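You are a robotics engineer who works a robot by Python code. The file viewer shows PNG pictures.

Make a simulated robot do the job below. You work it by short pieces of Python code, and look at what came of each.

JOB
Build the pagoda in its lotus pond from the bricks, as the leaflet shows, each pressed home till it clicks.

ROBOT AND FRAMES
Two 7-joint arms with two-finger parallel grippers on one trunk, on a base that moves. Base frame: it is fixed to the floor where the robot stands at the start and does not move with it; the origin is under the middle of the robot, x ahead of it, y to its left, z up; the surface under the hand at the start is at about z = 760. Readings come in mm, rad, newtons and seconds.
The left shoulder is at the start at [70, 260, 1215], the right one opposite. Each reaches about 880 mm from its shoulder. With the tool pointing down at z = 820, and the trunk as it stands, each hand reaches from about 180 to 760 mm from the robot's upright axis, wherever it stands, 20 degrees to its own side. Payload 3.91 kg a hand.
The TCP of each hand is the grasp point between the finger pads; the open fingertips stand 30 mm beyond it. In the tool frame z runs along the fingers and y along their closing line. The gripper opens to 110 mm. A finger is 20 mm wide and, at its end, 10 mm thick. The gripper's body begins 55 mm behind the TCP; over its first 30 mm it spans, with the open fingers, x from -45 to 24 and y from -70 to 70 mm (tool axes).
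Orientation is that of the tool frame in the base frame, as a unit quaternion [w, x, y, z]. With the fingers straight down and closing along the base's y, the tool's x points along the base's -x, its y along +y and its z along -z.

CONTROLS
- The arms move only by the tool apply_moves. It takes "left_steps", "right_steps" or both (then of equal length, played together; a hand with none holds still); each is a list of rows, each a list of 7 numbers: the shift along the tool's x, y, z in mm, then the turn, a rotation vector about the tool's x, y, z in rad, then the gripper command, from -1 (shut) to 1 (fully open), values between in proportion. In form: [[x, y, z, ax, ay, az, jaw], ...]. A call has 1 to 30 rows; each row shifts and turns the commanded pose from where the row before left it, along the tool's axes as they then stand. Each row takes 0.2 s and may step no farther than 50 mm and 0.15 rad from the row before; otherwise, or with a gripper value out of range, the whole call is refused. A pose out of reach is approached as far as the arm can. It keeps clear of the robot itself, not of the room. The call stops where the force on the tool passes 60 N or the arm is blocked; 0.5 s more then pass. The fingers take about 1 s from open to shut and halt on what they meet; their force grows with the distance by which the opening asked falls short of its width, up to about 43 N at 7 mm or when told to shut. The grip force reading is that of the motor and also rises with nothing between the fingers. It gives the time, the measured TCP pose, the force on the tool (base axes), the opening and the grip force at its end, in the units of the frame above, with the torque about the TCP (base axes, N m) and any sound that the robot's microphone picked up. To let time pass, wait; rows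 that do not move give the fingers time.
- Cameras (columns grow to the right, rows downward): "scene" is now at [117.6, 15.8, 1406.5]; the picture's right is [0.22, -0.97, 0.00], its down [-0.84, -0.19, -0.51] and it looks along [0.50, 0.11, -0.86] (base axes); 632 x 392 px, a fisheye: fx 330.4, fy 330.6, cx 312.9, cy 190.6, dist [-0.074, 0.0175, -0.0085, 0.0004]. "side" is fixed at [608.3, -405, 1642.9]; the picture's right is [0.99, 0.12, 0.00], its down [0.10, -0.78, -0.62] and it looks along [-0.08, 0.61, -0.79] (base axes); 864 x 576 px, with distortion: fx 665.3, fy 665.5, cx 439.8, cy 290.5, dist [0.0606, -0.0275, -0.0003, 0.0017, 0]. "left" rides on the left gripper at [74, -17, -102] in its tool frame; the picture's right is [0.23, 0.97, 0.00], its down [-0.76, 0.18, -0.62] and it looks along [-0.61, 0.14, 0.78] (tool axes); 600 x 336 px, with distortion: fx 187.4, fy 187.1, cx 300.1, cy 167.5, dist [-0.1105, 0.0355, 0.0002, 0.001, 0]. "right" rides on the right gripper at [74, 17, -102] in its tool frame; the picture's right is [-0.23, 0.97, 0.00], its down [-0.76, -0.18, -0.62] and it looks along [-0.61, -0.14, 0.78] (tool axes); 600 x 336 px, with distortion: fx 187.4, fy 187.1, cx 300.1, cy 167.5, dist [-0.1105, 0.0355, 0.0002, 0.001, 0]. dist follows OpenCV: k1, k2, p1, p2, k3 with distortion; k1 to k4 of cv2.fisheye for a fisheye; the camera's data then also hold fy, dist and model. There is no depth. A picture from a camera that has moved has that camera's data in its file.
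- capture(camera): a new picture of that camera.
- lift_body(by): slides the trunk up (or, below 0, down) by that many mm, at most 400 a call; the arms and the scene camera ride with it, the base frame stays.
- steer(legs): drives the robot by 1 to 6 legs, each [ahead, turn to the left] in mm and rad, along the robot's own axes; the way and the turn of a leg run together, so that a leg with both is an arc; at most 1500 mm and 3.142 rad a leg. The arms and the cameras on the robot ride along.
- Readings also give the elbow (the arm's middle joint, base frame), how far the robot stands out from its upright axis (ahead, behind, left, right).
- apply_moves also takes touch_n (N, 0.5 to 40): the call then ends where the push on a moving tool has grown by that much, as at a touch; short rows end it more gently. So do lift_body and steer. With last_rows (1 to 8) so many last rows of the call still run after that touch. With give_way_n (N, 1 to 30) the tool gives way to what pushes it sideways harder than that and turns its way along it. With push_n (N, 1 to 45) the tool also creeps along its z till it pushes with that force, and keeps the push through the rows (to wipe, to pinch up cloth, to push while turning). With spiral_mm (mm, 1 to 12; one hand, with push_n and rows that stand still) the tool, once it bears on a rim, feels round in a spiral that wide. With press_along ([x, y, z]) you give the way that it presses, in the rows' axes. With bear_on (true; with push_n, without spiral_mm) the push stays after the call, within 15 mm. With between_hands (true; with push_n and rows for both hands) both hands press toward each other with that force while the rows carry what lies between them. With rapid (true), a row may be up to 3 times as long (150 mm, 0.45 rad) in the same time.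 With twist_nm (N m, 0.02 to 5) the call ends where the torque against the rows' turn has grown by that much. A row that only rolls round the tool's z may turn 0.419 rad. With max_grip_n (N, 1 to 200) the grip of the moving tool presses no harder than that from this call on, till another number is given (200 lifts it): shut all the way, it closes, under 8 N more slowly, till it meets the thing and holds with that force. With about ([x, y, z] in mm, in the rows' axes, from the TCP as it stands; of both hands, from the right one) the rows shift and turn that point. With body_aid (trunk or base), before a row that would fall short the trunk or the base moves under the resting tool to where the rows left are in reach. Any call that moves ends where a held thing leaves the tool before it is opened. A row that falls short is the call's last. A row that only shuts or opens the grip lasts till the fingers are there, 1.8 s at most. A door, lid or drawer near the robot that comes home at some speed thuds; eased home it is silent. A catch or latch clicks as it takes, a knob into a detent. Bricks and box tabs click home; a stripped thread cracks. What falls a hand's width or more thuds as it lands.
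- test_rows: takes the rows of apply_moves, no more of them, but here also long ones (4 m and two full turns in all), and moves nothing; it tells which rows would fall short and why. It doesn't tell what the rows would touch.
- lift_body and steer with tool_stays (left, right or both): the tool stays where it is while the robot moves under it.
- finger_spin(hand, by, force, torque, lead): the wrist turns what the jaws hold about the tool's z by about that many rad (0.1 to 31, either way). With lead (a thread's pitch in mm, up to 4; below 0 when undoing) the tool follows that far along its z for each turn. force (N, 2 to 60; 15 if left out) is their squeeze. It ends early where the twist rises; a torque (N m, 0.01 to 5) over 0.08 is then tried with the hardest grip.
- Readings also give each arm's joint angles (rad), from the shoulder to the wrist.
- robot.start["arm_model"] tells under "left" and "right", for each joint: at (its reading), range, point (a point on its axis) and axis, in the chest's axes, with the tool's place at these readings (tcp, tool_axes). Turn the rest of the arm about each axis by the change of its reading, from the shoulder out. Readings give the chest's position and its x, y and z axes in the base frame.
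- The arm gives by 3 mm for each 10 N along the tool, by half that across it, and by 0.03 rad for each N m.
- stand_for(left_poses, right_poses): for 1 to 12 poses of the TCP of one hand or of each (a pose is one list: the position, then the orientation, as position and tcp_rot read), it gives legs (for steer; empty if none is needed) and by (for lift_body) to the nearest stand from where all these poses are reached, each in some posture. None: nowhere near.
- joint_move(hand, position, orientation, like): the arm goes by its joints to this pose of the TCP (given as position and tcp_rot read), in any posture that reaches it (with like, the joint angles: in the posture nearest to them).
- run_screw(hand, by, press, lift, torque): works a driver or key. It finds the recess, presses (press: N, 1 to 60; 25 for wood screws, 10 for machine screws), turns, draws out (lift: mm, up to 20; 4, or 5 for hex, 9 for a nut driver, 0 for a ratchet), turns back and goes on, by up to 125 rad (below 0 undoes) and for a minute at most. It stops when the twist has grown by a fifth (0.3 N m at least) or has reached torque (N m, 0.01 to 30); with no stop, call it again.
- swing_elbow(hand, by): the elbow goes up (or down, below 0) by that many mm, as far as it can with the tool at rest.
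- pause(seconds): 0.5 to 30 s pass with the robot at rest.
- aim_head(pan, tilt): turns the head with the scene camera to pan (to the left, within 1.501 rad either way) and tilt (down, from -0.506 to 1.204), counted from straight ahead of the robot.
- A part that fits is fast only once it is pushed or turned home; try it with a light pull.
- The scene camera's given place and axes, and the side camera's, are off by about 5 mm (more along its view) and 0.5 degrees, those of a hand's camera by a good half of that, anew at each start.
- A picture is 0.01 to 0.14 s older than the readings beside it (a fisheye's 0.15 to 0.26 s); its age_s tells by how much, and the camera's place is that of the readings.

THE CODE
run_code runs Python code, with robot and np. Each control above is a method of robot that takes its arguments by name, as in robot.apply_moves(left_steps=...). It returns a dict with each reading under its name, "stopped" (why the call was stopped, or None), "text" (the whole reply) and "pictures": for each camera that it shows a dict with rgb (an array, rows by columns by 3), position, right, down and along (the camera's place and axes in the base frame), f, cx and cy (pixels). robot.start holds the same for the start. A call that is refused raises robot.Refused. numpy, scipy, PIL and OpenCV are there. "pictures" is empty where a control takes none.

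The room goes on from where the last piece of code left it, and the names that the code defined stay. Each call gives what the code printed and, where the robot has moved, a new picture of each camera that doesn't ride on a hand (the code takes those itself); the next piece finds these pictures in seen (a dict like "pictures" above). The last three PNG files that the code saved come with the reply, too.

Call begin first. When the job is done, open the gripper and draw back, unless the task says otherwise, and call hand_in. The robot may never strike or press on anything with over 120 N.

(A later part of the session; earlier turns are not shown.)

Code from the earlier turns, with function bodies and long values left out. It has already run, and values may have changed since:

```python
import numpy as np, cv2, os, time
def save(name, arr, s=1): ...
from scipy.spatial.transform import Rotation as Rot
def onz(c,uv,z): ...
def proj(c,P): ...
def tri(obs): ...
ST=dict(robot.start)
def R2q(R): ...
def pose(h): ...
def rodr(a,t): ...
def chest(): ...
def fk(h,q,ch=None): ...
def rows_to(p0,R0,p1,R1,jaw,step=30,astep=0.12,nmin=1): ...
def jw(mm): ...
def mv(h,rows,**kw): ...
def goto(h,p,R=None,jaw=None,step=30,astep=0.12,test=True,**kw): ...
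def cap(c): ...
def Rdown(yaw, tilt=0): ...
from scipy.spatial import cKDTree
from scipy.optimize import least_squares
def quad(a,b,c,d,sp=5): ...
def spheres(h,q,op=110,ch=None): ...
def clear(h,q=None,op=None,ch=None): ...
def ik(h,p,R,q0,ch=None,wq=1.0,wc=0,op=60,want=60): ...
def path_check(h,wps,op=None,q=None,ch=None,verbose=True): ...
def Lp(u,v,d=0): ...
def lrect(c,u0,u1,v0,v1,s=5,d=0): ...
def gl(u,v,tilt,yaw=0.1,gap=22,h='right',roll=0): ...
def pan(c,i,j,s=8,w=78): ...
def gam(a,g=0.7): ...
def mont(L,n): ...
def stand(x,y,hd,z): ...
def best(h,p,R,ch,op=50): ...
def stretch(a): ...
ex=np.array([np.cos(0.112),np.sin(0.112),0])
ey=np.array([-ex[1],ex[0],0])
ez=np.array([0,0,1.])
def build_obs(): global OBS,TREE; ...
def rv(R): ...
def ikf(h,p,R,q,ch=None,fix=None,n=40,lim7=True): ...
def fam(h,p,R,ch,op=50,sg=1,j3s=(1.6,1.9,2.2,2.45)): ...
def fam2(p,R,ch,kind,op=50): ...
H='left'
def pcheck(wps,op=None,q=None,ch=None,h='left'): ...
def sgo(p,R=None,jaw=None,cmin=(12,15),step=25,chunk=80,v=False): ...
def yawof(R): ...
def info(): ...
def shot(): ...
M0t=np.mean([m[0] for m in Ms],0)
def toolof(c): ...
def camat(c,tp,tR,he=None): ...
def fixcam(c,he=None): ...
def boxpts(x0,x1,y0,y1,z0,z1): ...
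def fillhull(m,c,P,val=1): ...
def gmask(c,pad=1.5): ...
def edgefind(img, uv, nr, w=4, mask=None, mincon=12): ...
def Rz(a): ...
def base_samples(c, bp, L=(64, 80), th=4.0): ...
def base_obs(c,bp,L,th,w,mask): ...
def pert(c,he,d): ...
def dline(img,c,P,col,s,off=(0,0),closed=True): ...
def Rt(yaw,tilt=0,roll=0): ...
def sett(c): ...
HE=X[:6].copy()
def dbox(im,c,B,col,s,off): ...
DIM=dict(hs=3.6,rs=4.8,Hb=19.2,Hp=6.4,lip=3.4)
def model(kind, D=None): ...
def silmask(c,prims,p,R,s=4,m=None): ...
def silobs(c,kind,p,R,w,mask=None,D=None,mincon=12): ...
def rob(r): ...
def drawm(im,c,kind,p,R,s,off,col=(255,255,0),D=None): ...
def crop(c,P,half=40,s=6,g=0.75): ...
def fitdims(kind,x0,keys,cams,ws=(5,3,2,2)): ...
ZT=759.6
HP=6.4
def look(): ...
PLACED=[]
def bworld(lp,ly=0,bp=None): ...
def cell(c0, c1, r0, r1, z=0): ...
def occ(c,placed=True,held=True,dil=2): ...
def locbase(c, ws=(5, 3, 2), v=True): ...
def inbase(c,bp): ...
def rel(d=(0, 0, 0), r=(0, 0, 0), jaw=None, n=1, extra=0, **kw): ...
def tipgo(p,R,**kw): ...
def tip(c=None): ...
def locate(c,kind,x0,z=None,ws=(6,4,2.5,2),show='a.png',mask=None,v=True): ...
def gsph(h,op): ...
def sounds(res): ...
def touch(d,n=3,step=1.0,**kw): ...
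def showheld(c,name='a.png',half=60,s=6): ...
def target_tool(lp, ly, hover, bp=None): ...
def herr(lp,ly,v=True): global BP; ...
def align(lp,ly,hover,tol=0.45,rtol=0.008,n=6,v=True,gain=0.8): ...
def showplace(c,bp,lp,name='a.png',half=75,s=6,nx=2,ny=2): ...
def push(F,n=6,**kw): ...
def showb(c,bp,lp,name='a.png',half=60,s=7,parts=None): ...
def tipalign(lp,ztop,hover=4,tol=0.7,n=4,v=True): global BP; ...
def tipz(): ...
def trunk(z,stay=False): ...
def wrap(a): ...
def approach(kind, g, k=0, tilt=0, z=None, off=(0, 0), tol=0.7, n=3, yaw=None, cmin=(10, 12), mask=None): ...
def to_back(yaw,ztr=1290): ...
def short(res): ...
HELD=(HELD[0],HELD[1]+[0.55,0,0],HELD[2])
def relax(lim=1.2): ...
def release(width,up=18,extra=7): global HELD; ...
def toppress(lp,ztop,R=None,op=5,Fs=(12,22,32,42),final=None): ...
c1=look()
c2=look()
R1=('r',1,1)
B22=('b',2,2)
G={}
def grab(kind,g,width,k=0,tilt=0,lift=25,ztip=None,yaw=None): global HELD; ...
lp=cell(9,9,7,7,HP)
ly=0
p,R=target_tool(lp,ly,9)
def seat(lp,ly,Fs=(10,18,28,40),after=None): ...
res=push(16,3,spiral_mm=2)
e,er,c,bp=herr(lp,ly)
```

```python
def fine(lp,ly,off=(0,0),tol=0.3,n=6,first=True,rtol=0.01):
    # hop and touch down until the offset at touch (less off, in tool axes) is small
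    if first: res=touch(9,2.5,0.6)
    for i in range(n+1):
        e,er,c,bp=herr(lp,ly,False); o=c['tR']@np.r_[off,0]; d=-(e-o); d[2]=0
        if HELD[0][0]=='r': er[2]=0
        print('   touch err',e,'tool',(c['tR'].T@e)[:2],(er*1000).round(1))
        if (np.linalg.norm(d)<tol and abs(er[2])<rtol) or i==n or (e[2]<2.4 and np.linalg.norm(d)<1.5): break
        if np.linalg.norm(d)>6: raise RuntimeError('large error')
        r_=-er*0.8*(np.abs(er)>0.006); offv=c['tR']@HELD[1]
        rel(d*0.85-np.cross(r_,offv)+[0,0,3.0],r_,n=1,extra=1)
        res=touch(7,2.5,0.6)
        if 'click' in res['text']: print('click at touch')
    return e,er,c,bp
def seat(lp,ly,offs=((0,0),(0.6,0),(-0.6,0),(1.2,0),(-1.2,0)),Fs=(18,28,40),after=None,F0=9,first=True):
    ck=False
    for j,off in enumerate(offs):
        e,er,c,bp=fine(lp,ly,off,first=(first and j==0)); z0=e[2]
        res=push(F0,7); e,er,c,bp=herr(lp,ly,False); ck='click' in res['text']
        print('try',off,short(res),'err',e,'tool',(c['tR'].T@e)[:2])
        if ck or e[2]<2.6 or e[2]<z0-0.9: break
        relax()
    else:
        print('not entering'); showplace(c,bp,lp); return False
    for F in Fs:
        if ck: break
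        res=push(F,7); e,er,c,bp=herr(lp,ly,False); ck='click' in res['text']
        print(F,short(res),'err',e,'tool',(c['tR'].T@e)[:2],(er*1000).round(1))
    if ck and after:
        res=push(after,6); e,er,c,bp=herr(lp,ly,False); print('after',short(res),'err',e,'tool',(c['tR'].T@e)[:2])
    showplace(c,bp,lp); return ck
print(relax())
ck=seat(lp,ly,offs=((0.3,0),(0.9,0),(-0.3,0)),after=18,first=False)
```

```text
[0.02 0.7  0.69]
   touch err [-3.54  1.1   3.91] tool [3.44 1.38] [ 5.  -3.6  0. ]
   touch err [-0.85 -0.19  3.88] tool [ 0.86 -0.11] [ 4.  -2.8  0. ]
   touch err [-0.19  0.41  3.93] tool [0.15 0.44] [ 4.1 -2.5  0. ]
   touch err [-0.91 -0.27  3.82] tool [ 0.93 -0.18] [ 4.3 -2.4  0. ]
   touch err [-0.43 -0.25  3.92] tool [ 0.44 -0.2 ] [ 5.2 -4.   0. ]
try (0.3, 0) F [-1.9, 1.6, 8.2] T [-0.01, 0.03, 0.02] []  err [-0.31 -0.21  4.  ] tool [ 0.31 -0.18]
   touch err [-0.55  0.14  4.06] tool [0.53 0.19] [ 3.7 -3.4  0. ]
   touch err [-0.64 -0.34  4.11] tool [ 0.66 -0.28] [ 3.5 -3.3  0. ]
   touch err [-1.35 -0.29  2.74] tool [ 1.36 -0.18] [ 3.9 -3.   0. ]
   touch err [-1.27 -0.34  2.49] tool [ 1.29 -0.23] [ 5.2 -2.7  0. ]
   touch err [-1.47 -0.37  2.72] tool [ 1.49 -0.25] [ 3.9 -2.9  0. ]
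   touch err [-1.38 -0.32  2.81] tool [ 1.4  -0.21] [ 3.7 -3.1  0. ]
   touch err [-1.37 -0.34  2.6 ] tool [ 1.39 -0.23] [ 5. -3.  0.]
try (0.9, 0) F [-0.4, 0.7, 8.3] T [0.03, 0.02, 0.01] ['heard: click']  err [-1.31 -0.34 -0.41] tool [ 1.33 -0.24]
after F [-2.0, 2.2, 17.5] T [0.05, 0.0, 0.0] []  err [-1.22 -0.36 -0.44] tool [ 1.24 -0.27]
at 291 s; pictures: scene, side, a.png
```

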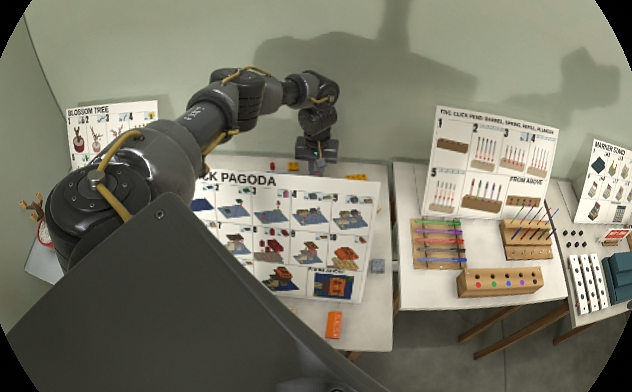

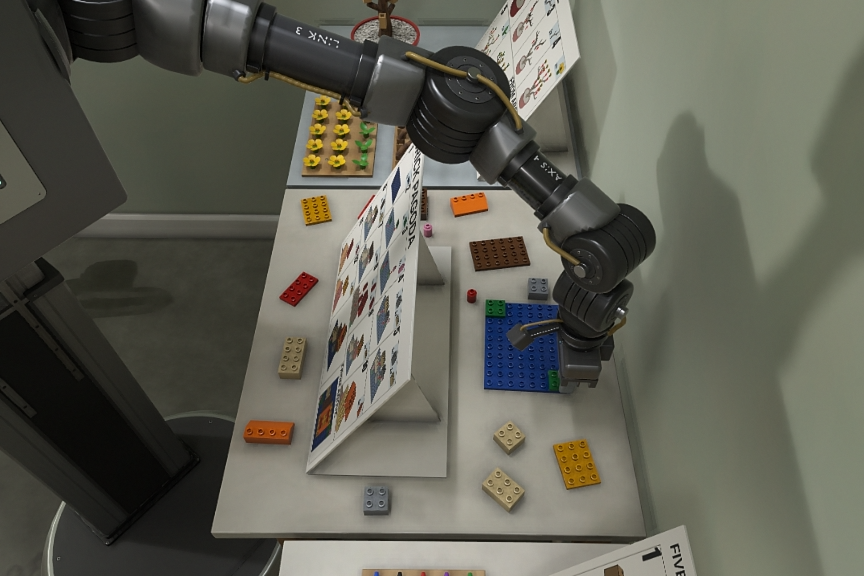

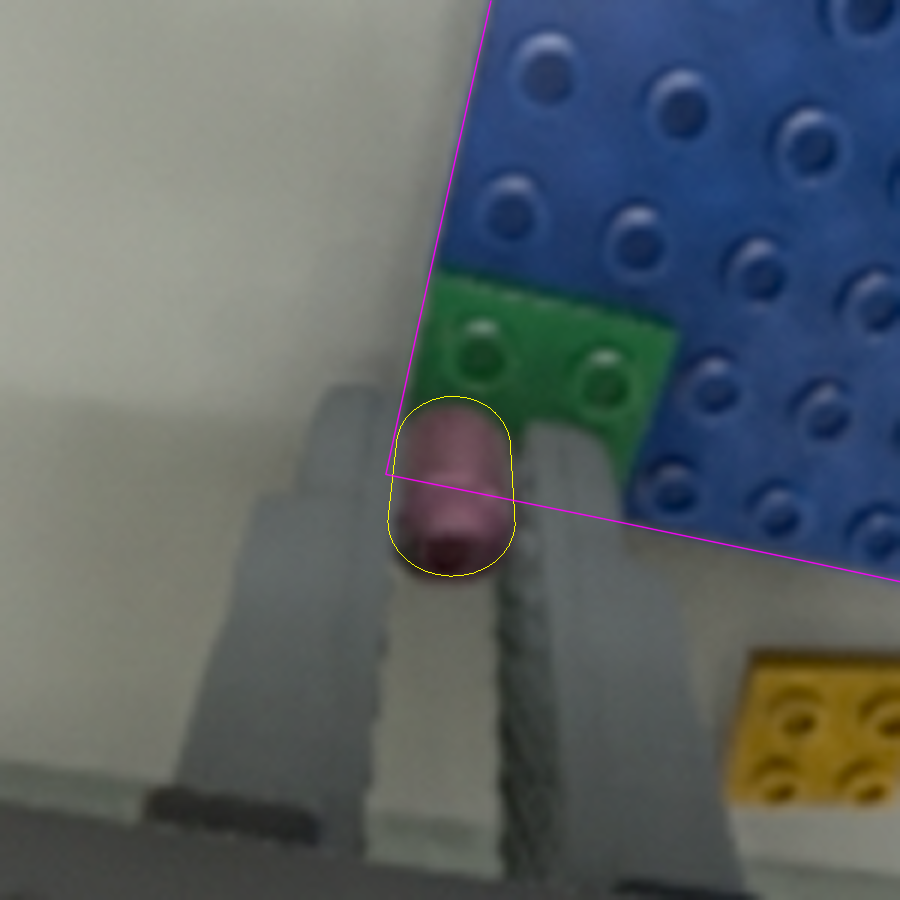

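```python
release(16,up=28); PLACED.append(('pinkA',R1,lp,0))
c,bp=locbase(look()); BP=bp.copy(); showb(c,bp,lp,'b.png')
DIM.update(hs=4.1,Hp=6.2,Hb=19.0,rr=7.5); YB=0.27; ZRIM=4.3
def inhand(c,v=True,pad=0.3):
    # refit x of the held part (z kept) in a picture taken clear of the table
    global HELD
    kind,p,R=HELD; ct=camat(c,np.zeros(3),np.eye(3)); m=gmask(c,pad); E=model(kind)[1]; x=np.array([p[0],0.,0.])
    def PR(y): return np.array([y[0],y[1],p[2]]),Rz(y[2])@R
    for w in(3,2,2):
        i,uv,nr=silobs(ct,kind,*PR(x),w,m)
        def f(y):
            pp,RR=PR(y); return np.r_[rob(((proj(ct,pp+E[i]@RR.T)-uv)*nr).sum(1)/0.3),(y[0]-p[0])/2,y[1]/0.15,y[2]/0.005]
        s=least_squares(f,x); x=s.x
    rr=((proj(ct,PR(x)[0]+E[i]@PR(x)[1].T)-uv)*nr).sum(1); up=nr[:,1]<-0.6; dn=nr[:,1]>0.6
    if v: print('in hand refit',x.round(3),'n',len(i),'near',up.sum(),np.median(rr[up]).round(2) if up.any() else None,'far',dn.sum(),np.median(rr[dn]).round(2) if dn.any() else None)
    HELD=(kind,np.array([x[0],0,p[2]]),R)
def grab(kind,g,width,k=0,tilt=0,lift=30,ztip=None,half=70):
    global HELD,RAYFIX
    mv(H,[[0,0,0,0,0,0,jw(width+4)]]); res=mv(H,[[0,0,0,0,0,0,-1]]*3)
    print('opening',ST['left_opening'],'grip',ST['left_grasp_force'],'F',ST['left_ft_force'])
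    cg=look()
    if ztip is not None: cg=pert(cg,HE,np.r_[0,0,0.5*(ZT+ztip-tip(cg)[2]),0,0,0])
    g=np.array(g,float)
    if kind[0]=='r': g[2]=yawof(cg['tR'])-k*np.pi/2
    else: g=locate(cg,kind,g,ws=(4,2.5,2),show=None)
    pt=cg['tR'].T@(np.r_[g[:2],ZT]-cg['tp']); Rt_=cg['tR'].T@Rz(g[2]); Rn=Rdown(k*np.pi/2,tilt).T
    dv=Rot.from_matrix(Rt_@Rn.T).as_rotvec(); print('in hand',pt.round(2),'rot dev',(dv*1000).round(1))
    HELD=(kind,pt*[1,0,1],Rot.from_rotvec([0,dv[1],0]).as_matrix()@Rn); RAYFIX=False
    res=rel((0,0,lift),n=5); c=look()
    print('lifted: opening',ST['left_opening'],'F',ST['left_ft_force'],res['stopped'])
    inhand(c)
    save('a.png',np.hstack([showheld(cg,None,half,5),showheld(c,None,half,5)]))
    HELD=(kind,HELD[1]+[0,YB,0],HELD[2])
    return g
def rayfix(ez):
    # at rim contact the part's foot is ZRIM above home: slide the estimate along the line of sight
    global HELD,RAYFIX
    d=HELD[1]-(M0t+HE[:3]); dz=ez-ZRIM
    if abs(dz)<1.2: HELD=(HELD[0],HELD[1]+d/d[2]*dz*np.array([1,0,1]),HELD[2]); print('   ray fix %.2f'%dz)
    RAYFIX=True
def fine(lp,ly,off=(0,0),tol=0.25,n=5,first=True,rtol=0.008):
    if first: res=touch(9,2.5,0.6)
    for i in range(n+1):
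        e,er,c,bp=herr(lp,ly,False)
        if not RAYFIX and np.linalg.norm(e[:2])>0.9 and e[2]>3.2: rayfix(e[2]); e,er,c,bp=herr(lp,ly,False)
        o=c['tR']@np.r_[off,0]; d=-(e-o); d[2]=0
        if HELD[0][0]=='r': er[2]=0
        print('   touch err',e,'tool',(c['tR'].T@e)[:2],(er*1000).round(1))
        if (np.linalg.norm(d)<tol and abs(er[2])<rtol) or i==n or (e[2]<(3.4 if RAYFIX else 2.8) and np.linalg.norm(d)<1.8): break
        if np.linalg.norm(d)>6: raise RuntimeError('large error')
        r_=-er*0.8*(np.abs(er)>0.005); offv=c['tR']@HELD[1]
        rel(d*0.7-np.cross(r_,offv)+[0,0,3.0],r_,n=1,extra=1)
        res=touch(7,2.5,0.6)
        if 'click' in res['text']: print('click at touch')
    return e,er,c,bp
def seat(lp,ly,offs=((0,0),(0,0),(0.5,0),(-0.5,0),(1.0,0),(-1.0,0)),Fs=(18,28,40),after=None,F0=10,first=True):
    ck=False
    for j,off in enumerate(offs):
        e,er,c,bp=fine(lp,ly,off,first=(first and j==0)); z0=e[2]
        res=push(F0,7); e,er,c,bp=herr(lp,ly,False); ck='click' in res['text']
        print('try',off,short(res),'err',e,'tool',(c['tR'].T@e)[:2])
        if ck or e[2]<(3.3 if RAYFIX else 2.6) or e[2]<z0-0.9: break
        if not RAYFIX: rayfix(e[2])
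        relax()
    else:
        print('not entering'); showplace(c,bp,lp); return False
    for F in Fs:
        if ck: break
        res=push(F,7); e,er,c,bp=herr(lp,ly,False); ck='click' in res['text']
        print(F,short(res),'err',e,'tool',(c['tR'].T@e)[:2],(er*1000).round(1))
    if ck and after:
        res=push(after,6); e,er,c,bp=herr(lp,ly,False); print('after',short(res),'err',e,'tool',(c['tR'].T@e)[:2])
    showplace(c,bp,lp); return ck
# leaflet's left edge from the calibrated hand camera
print(onz(c2,(848/2.5,316/2.5),ZT+2),onz(c2,(763/2.5,493/2.5),ZT+2),onz(c2,(1448/2.5,444/2.5),ZT+2),onz(c2,(982/2.5,363/2.5),ZT+2),onz(c2,(1312/2.5,437/2.5),ZT+2))
print('twig tips',tri([(c1,(120/2.5,440/2.5)),(c2,(48/2.5,405/2.5))]),tri([(c1,(280/2.5,460/2.5)),(c2,(252/2.5,435/2.5))]))
for yaw,t in[(-3.06,0.25),(-3.06,0.35),(-2.6,0.25),(-2.6,0.3),(-2.3,0.25)]:
    R=Rdown(yaw,t); p=np.array([486.5,391.8,ZT+8])-30*R[:,2]
    f=fam2(p,R,chest(),'out',op=30); print(yaw,t,[x[0] for x in f],clear(H,f[1][1],30),f[1][1])
```

```text
release [-0.34 -0.36  0.62] F [0.2, -0.1, 0.1] T [0.02, -0.03, 0.02] [] 
up F [-0.2, -0.6, -0.2] T [0.01, -0.02, 0.04] [] 
base [670.09 174.94] yaw 0.0698 dz 0.19 n [13, 0, 11, 11] res 0.07 sd [0.17 0.11]
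[530.36 364.42 761.6 ] [333.71 340.59 761.6 ] [575.8  -53.67 761.6 ] [527.71 278.55 761.6 ] [553.54  19.9  761.6 ]
twig tips (array([508.92, 615.57, 877.36]), [0.1, 0.1]) (array([518.78, 564.31, 880.84]), [0.0, 0.0])
-3.06 0.25 [13, 12, 12, 11] (30, 13) [0.99, 1.44, -1.9, 1.61, -0.85, 0.07, -0.81]
-3.06 0.35 [34, 32, 31, 29] (34, 31) [1.0, 1.39, -1.9, 1.51, -0.94, 0.19, -0.85]
-2.6 0.25 [18, 18, 17, 17] (47, 17) [0.94, 1.49, -1.9, 1.61, -0.71, 0.15, -0.4]
-2.6 0.3 [27, 27, 26, 25] (53, 27) [0.94, 1.47, -1.9, 1.55, -0.74, 0.23, -0.43]
-2.3 0.25 [22, 21, 21, 21] (35, 23) [0.9, 1.53, -1.9, 1.62, -0.6, 0.18, -0.12]
at 298 s; pictures: scene, side, b.png
```

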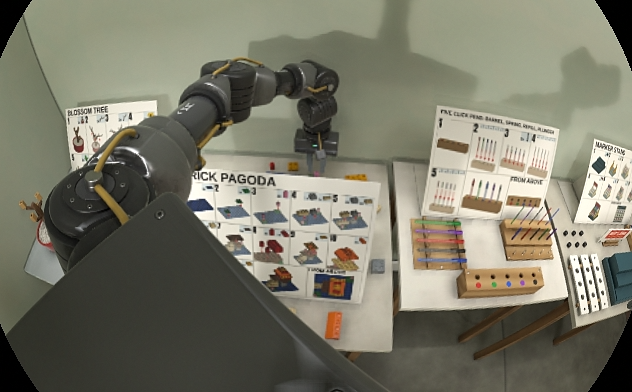

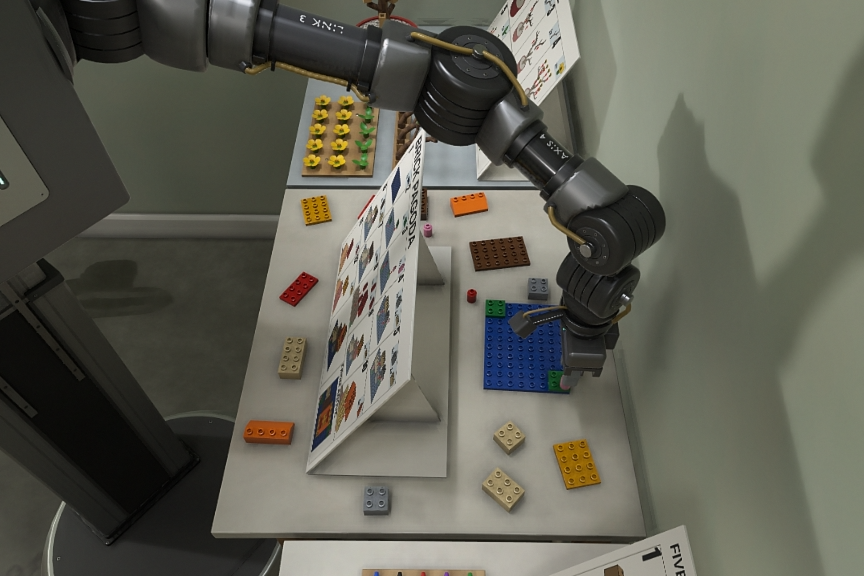

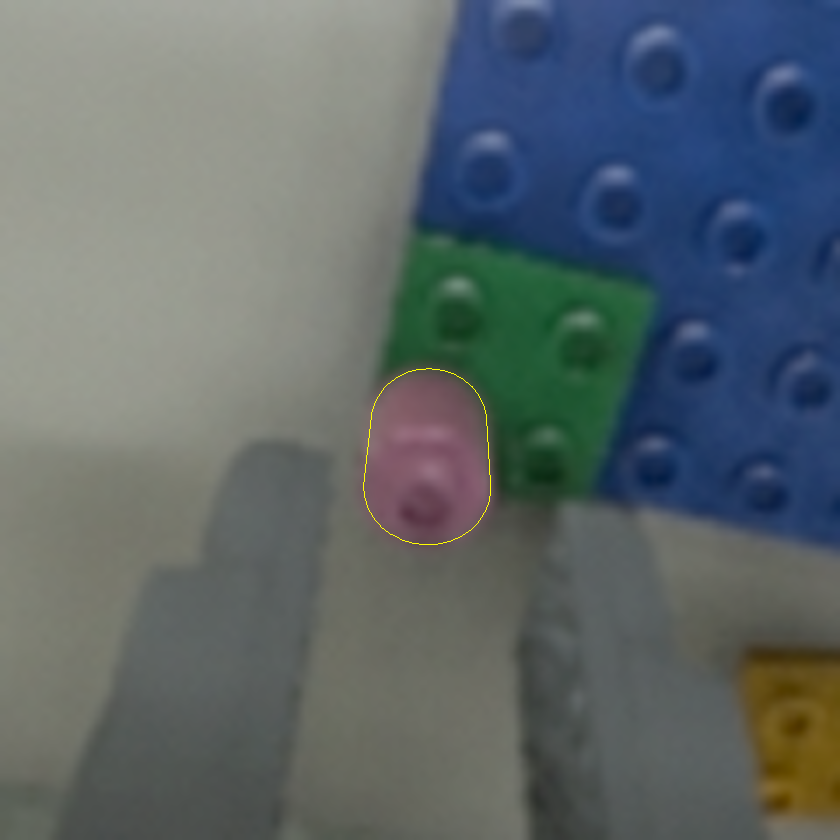

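```python
LBR=np.array([380,-78,763.]);LTR=np.array([528,-60,1025.]);LTL=np.array([481,361,1026.]);LBL=np.array([333,342,763.])
def build_obs():
    global OBS,TREE
    o=[quad(LBR,LTR,LTL,LBL,4)]
    for p in[(554,20,762),(528,279,762)]:
        p=np.array(p,float); e=np.array([0.993,0.12,0])
        o.append(quad(p,p-e*175,p-e*55+[0,0,210],p-e*55+[0,0,210]))
    o.append(quad((560,532,765),(708,553,1032),(640,965,1036),(490,945,765),8))
    o.append(quad((654,-200,765),(797,-176,1042),(860,-590,1042),(715,-615,765),8))
    w=ex*834
    o.append(quad(w-ey*600+ez*750,w-ey*600+ez*1600,w+ey*900+ez*1600,w+ey*900+ez*750,10))
    o.append(quad((420,535,885),(535,550,885),(520,760,885),(410,750,885),8))
    o.append(quad((420,535,885),(535,550,885),(535,550,765),(420,535,765),8))
    o.append(quad((350,-200,830),(650,-200,830),(650,-500,900),(350,-500,900),10))
    OBS=np.vstack(o); TREE=cKDTree(OBS)
build_obs()
sgo((690,150,870),Rdown(0.0),jaw=jw(30)); sgo((665,230,870),Rdown(-1.5)); sgo((600,400,860),Rdown(-2.6,0.3),v=True)
R=Rdown(-2.6,0.3); tipgo((500,400,ZT+50),R,v=True)
c=look(); g=locate(c,R1,G['pinkB'],show='b.png'); save('c.png',c['rgb'],2)
g,c=approach(R1,g,z=32,yaw=-2.6,tilt=0.3)
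g,c=approach(R1,g,z=9,yaw=-2.6,tilt=0.3); info()
g=grab(R1,g,16,tilt=0.3)
```

```text
pos [599.6, 400.0, 861.6] yaw -2.601 clear (49, 73) q [1.17, 1.37, -1.8, 1.21, -1.13, 0.38, -0.64] F [0.2, -0.4, 0.5] op 30.1 chestz 1294.3
pos [508.3, 403.0, 837.6] yaw -2.598 clear (52, 50) q [1.01, 1.54, -1.83, 1.57, -0.89, 0.26, -0.47] F [1.5, 0.9, 0.5] op 30.1 chestz 1294.3
part [486.836, 390.87, 0.0] n 64 res 0.16
approach: part [486.565, 392.345, -0.0] tip [486.3 392.3 791.4]
approach: part [487.491, 392.939, -0.0] tip [488.3 393.3 770. ]
pos [494.9, 397.9, 798.4] yaw -2.597 clear (52, 32) q [0.92, 1.48, -1.87, 1.55, -0.74, 0.23, -0.43] F [-0.4, -0.4, -0.6] op 30.1 chestz 1294.3
opening 14.3 grip 43.1 F [0.0, 0.6, 0.0]
in hand [ 1.84  0.33 40.74] rot dev [ 4.   0.  -1.2]
lifted: opening 14.3 F [-0.5, 0.2, 0.1] None
in hand refit [ 0.47 -0.1   0.  ] n 12 near 8 0.04 far 3 1.38
at 316 s; pictures: scene, side, b.png, c.png, a.png
```

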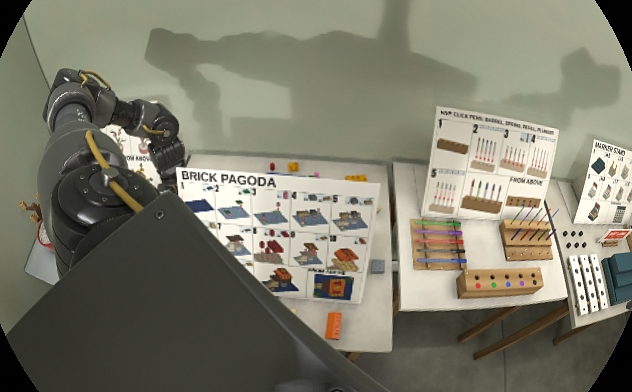

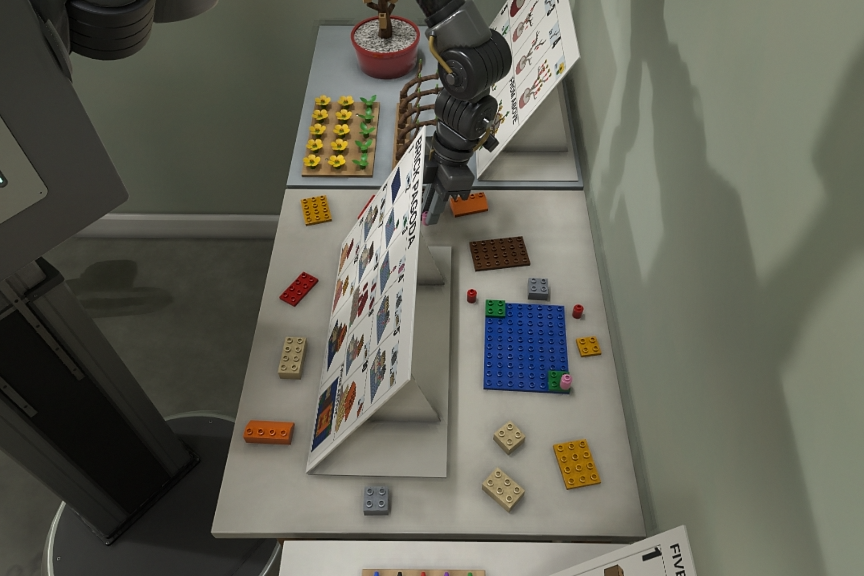

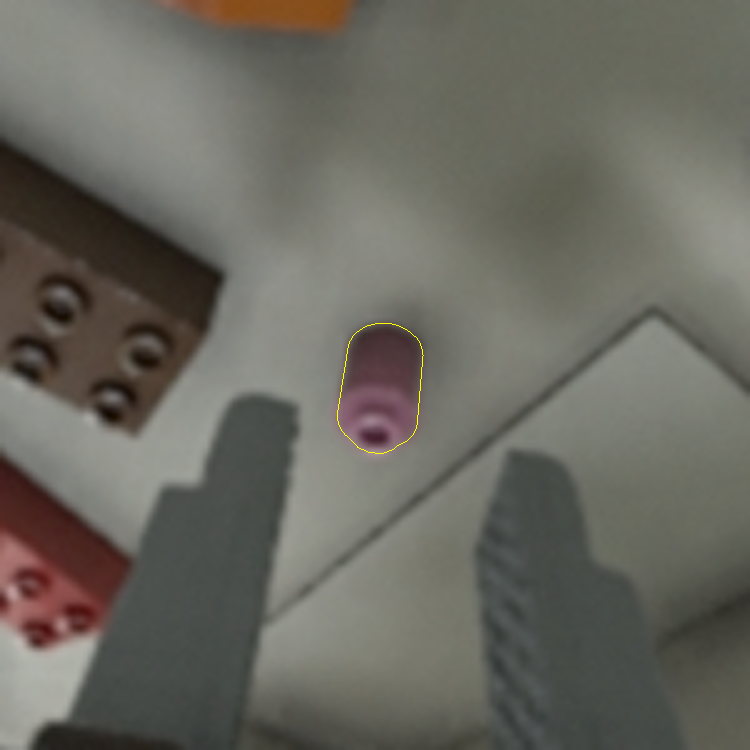

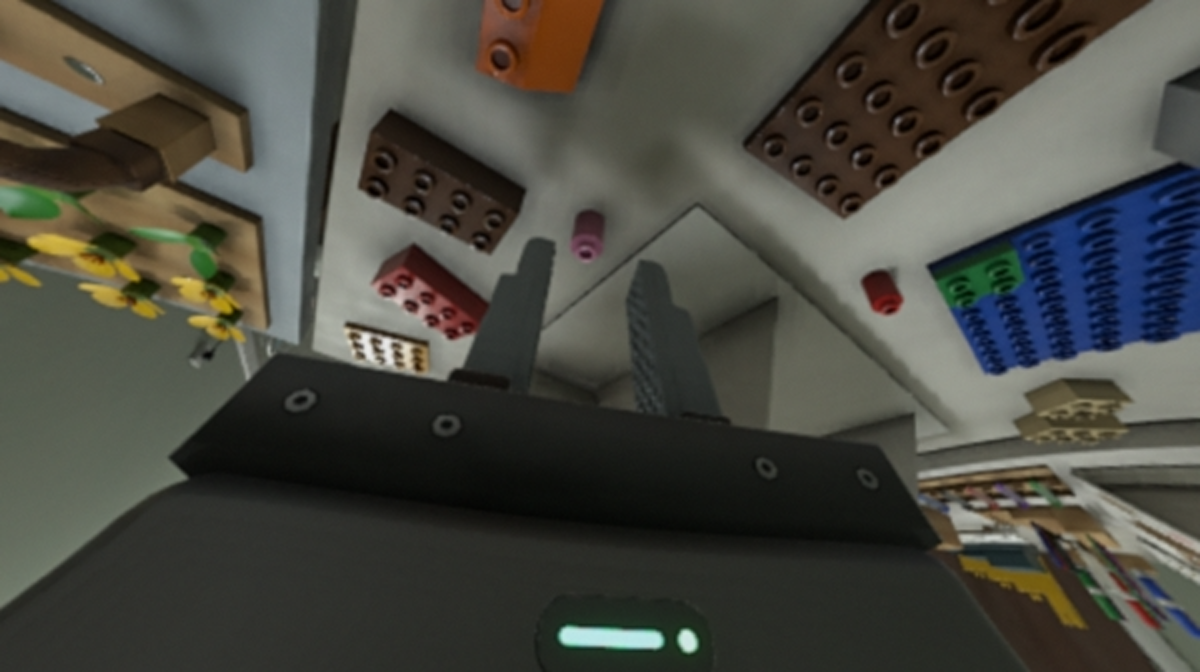

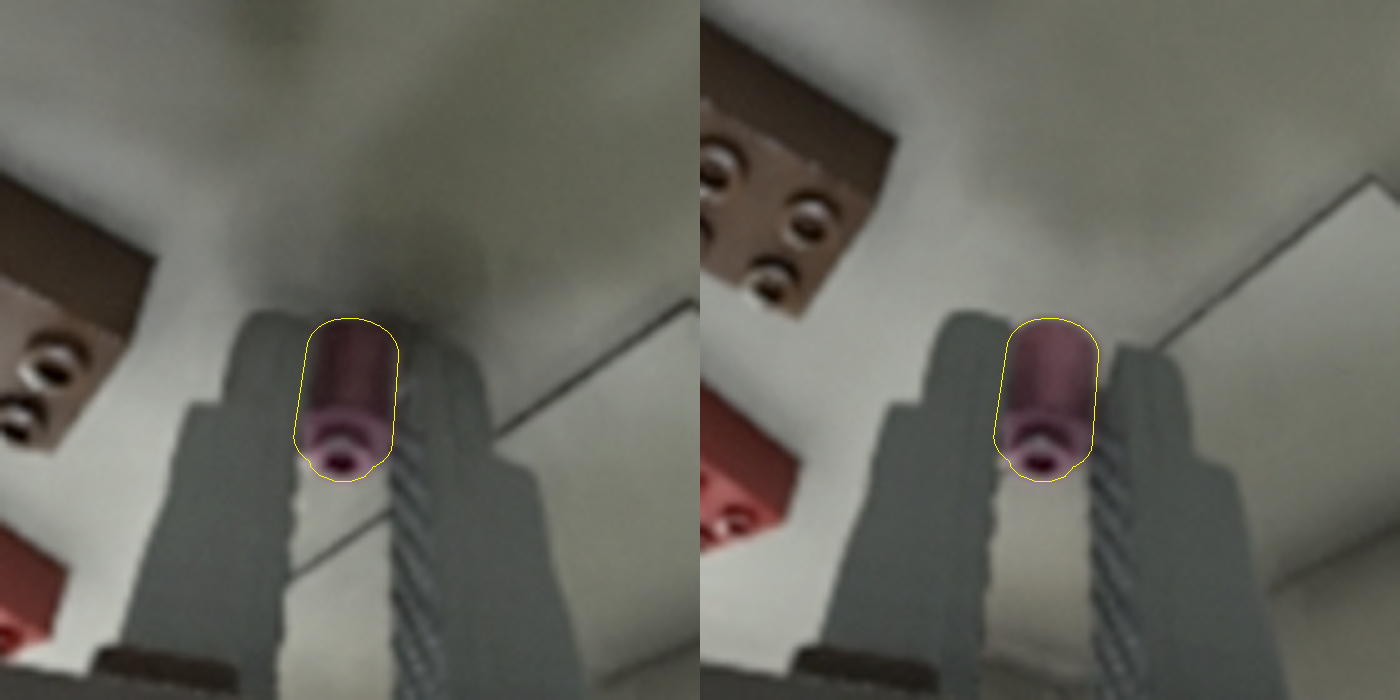

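```python
def rayfix(ez):
    global HELD,RAYFIX
    d=(HELD[1]-(M0t+HE[:3]))*[1,0,1]; dz=ez-ZRIM
    if abs(dz)<1.5: HELD=(HELD[0],HELD[1]+d/(-d@HELD[2][:,2])*dz,HELD[2]); print('   ray fix %.2f'%dz)
    RAYFIX=True
sgo((590,390,865),Rdown(-2.6,0.3)); sgo((625,255,860),Rdown(-3.07,0.3),v=True)
c,bp=locbase(look()); BP=bp.copy()
lp=cell(0,0,0,0,HP); ly=-np.pi
p,R=target_tool(lp,ly,10); sgo(p,R,v=True)
e,er,c,bp=align(lp,ly,7.5,tol=0.6); showplace(c,bp,lp,'b.png')
ck=seat(lp,ly,after=18)
```

```text
pos [624.2, 254.3, 861.7] yaw -3.069 clear (46, 53) q [1.23, 1.1, -1.7, 1.29, -1.31, 0.19, -0.78] F [0.1, -0.8, 0.2] op 14.3 chestz 1294.3
base [671.22 175.5 ] yaw 0.0680 dz -0.77 n [0, 14, 10, 10] res 0.16 sd [0.24 0.16]
pos [623.7, 245.4, 821.7] yaw -3.075 clear (48, 55) q [1.14, 1.03, -1.71, 1.19, -1.23, 0.19, -0.81] F [0.4, -0.3, 0.4] op 14.3 chestz 1294.3
base [671.51 175.69] yaw 0.0683 dz -1.15 n [0, 14, 10, 10] res 0.08 sd [0.22 0.09]
   err [1.13 1.02 8.05] rot mrad [-2.1  1.7 -3.2]
base [672.69 175.12] yaw 0.0738 dz -0.51 n [0, 14, 10, 10] res 0.15 sd [0.22 0.1 ]
   err [ 0.83 -0.11  7.83] rot mrad [-1.4  1.8 -8.1]
base [671.49 174.82] yaw 0.0739 dz -0.52 n [0, 14, 10, 10] res 0.10 sd [0.21 0.09]
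   err [0.02 0.01 8.8 ] rot mrad [-1.9  2.  -7.9]
   touch err [-1.02  0.02  2.72] tool [-1.78 -0.08] [-1.2  1.7  0. ]
try (0, 0) F [-0.7, 1.0, 10.2] T [-0.03, 0.12, 0.02] ['heard: click']  err [-0.68  0.15 -0.1 ] tool [-0.61 -0.19]
after F [-0.4, 1.5, 20.1] T [-0.03, 0.23, -0.02] []  err [-0.86  0.05 -0.27] tool [-0.73 -0.1 ]
at 329 s; pictures: scene, side, b.png, a.png
```

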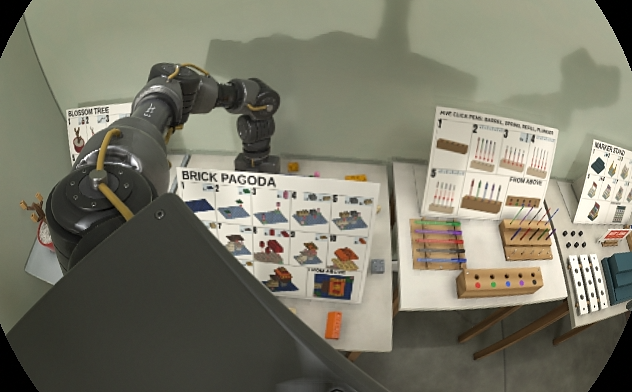

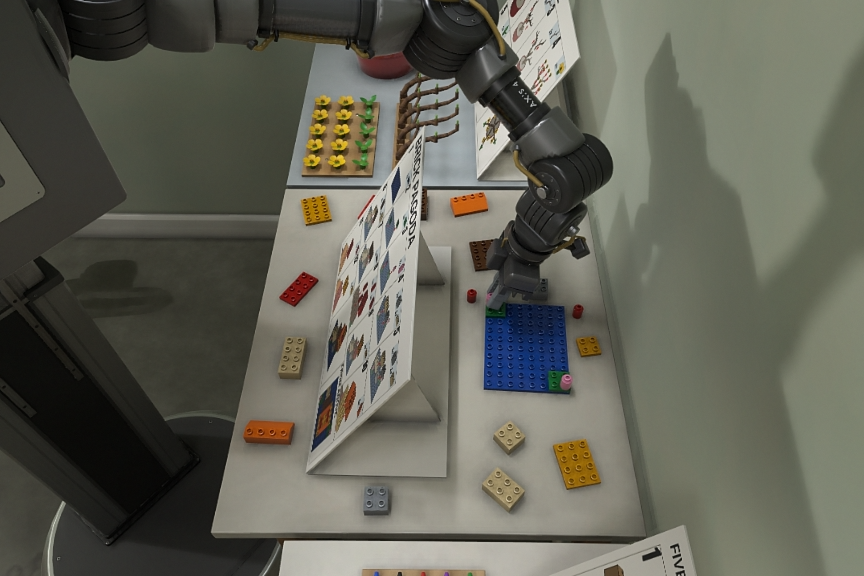

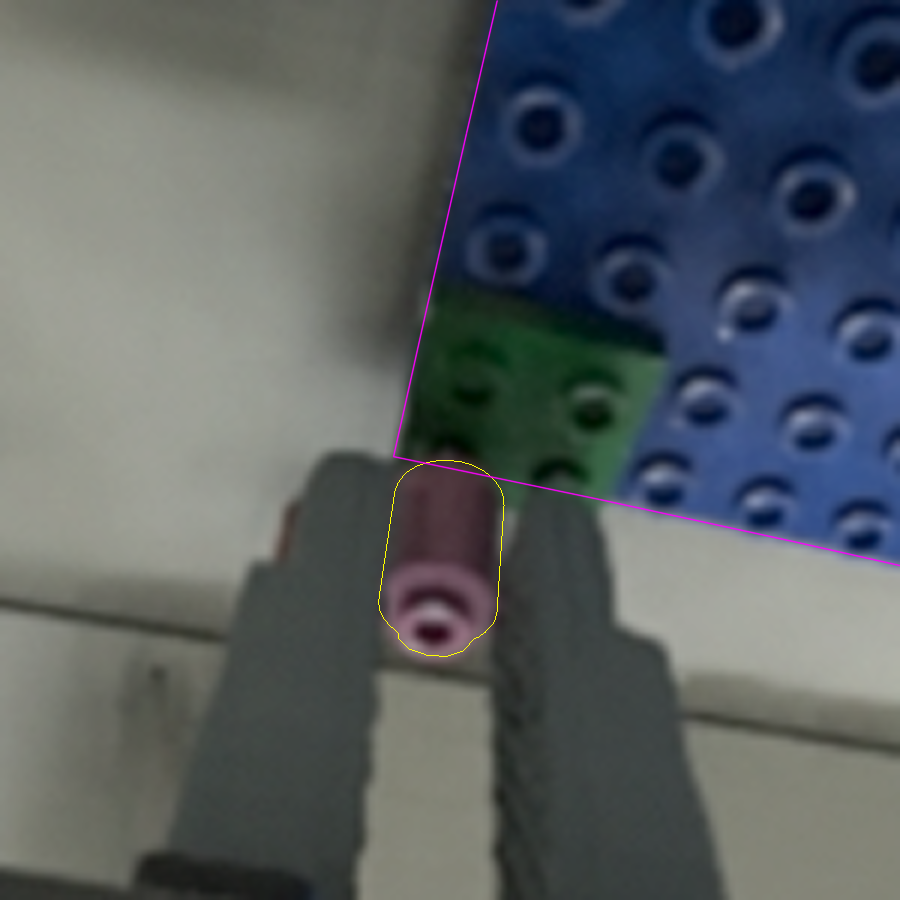

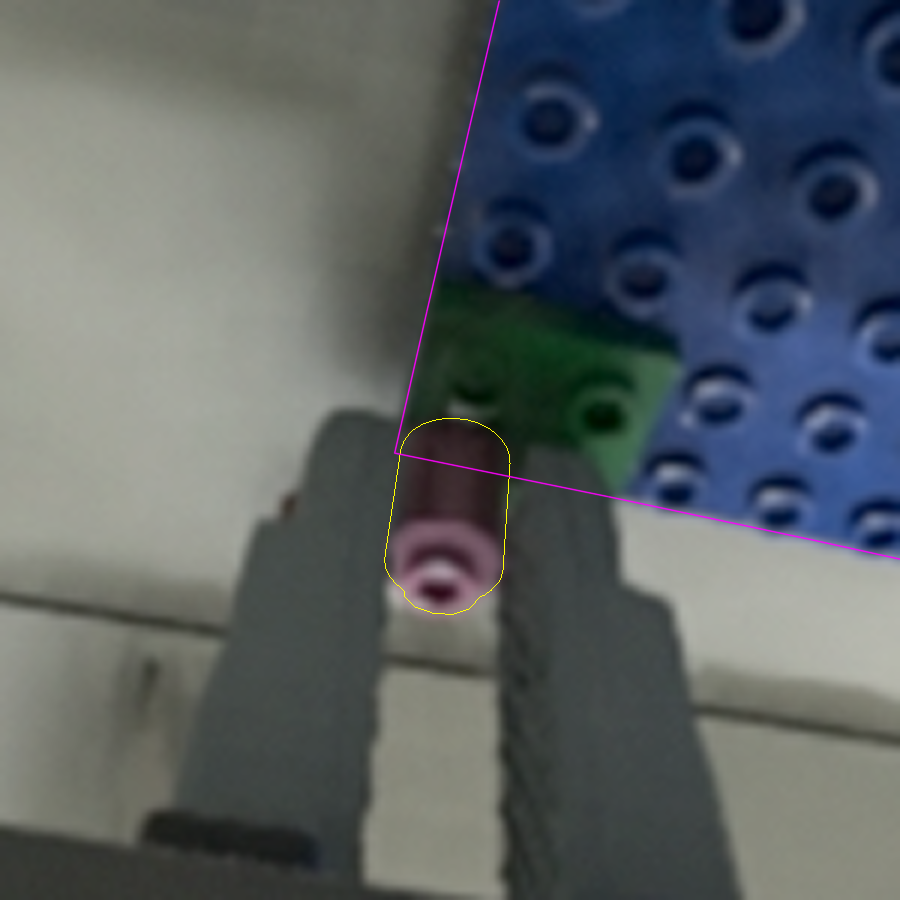

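```python
release(16,up=32); PLACED.append(('pinkB',R1,lp,0))
c,bp=locbase(look()); BP=bp.copy(); showb(c,bp,lp,'b.png')
sgo((650,270,860),Rdown(-2.3),jaw=jw(48)); sgo((680,290,845),Rdown(-1.5),v=True)
c=look(); g=locate(c,B22,(686,289,0.05-np.pi/2),show='c.png')
g,c=approach(B22,g,z=30)
g,c=approach(B22,g,z=7)
g=grab(B22,g,32,lift=45)
```

```text
release [-0.33 -0.2   0.77] F [0.2, -0.3, 0.1] T [-0.02, 0.01, 0.03] [] 
up F [0.5, 0.2, 0.7] T [0.0, 0.0, 0.01] [] 
base [671.54 174.99] yaw 0.0737 dz -0.25 n [0, 14, 9, 10] res 0.14 sd [0.22 0.12]
pos [681.3, 290.1, 843.2] yaw -1.496 clear (50, 59) q [1.04, 1.19, -1.48, 1.3, -1.12, -0.08, 0.7] F [-0.7, 0.6, -0.1] op 48.0 chestz 1295.1
part [686.147, 282.536, -1.508] n 44 res 0.18
approach: part [685.159, 284.992, -1.515] tip [685.4 285.2 789.5]
approach: part [685.396, 286.058, -1.508] tip [685.7 286.1 766.8]
opening 30.3 grip 42.9 F [-0.1, 0.0, -0.1]
part [684.918, 285.851, -1.501] n 29 res 0.25
in hand [ 0.35  0.01 37.17] rot dev [-5.3  9.6 -7.5]
lifted: opening 30.3 F [-0.5, 0.8, -0.2] None
in hand refit [ 0.29 -0.03 -0.  ] n 32 near 10 0.15 far 11 1.56
at 348 s; pictures: scene, side, b.png, c.png, a.png
```

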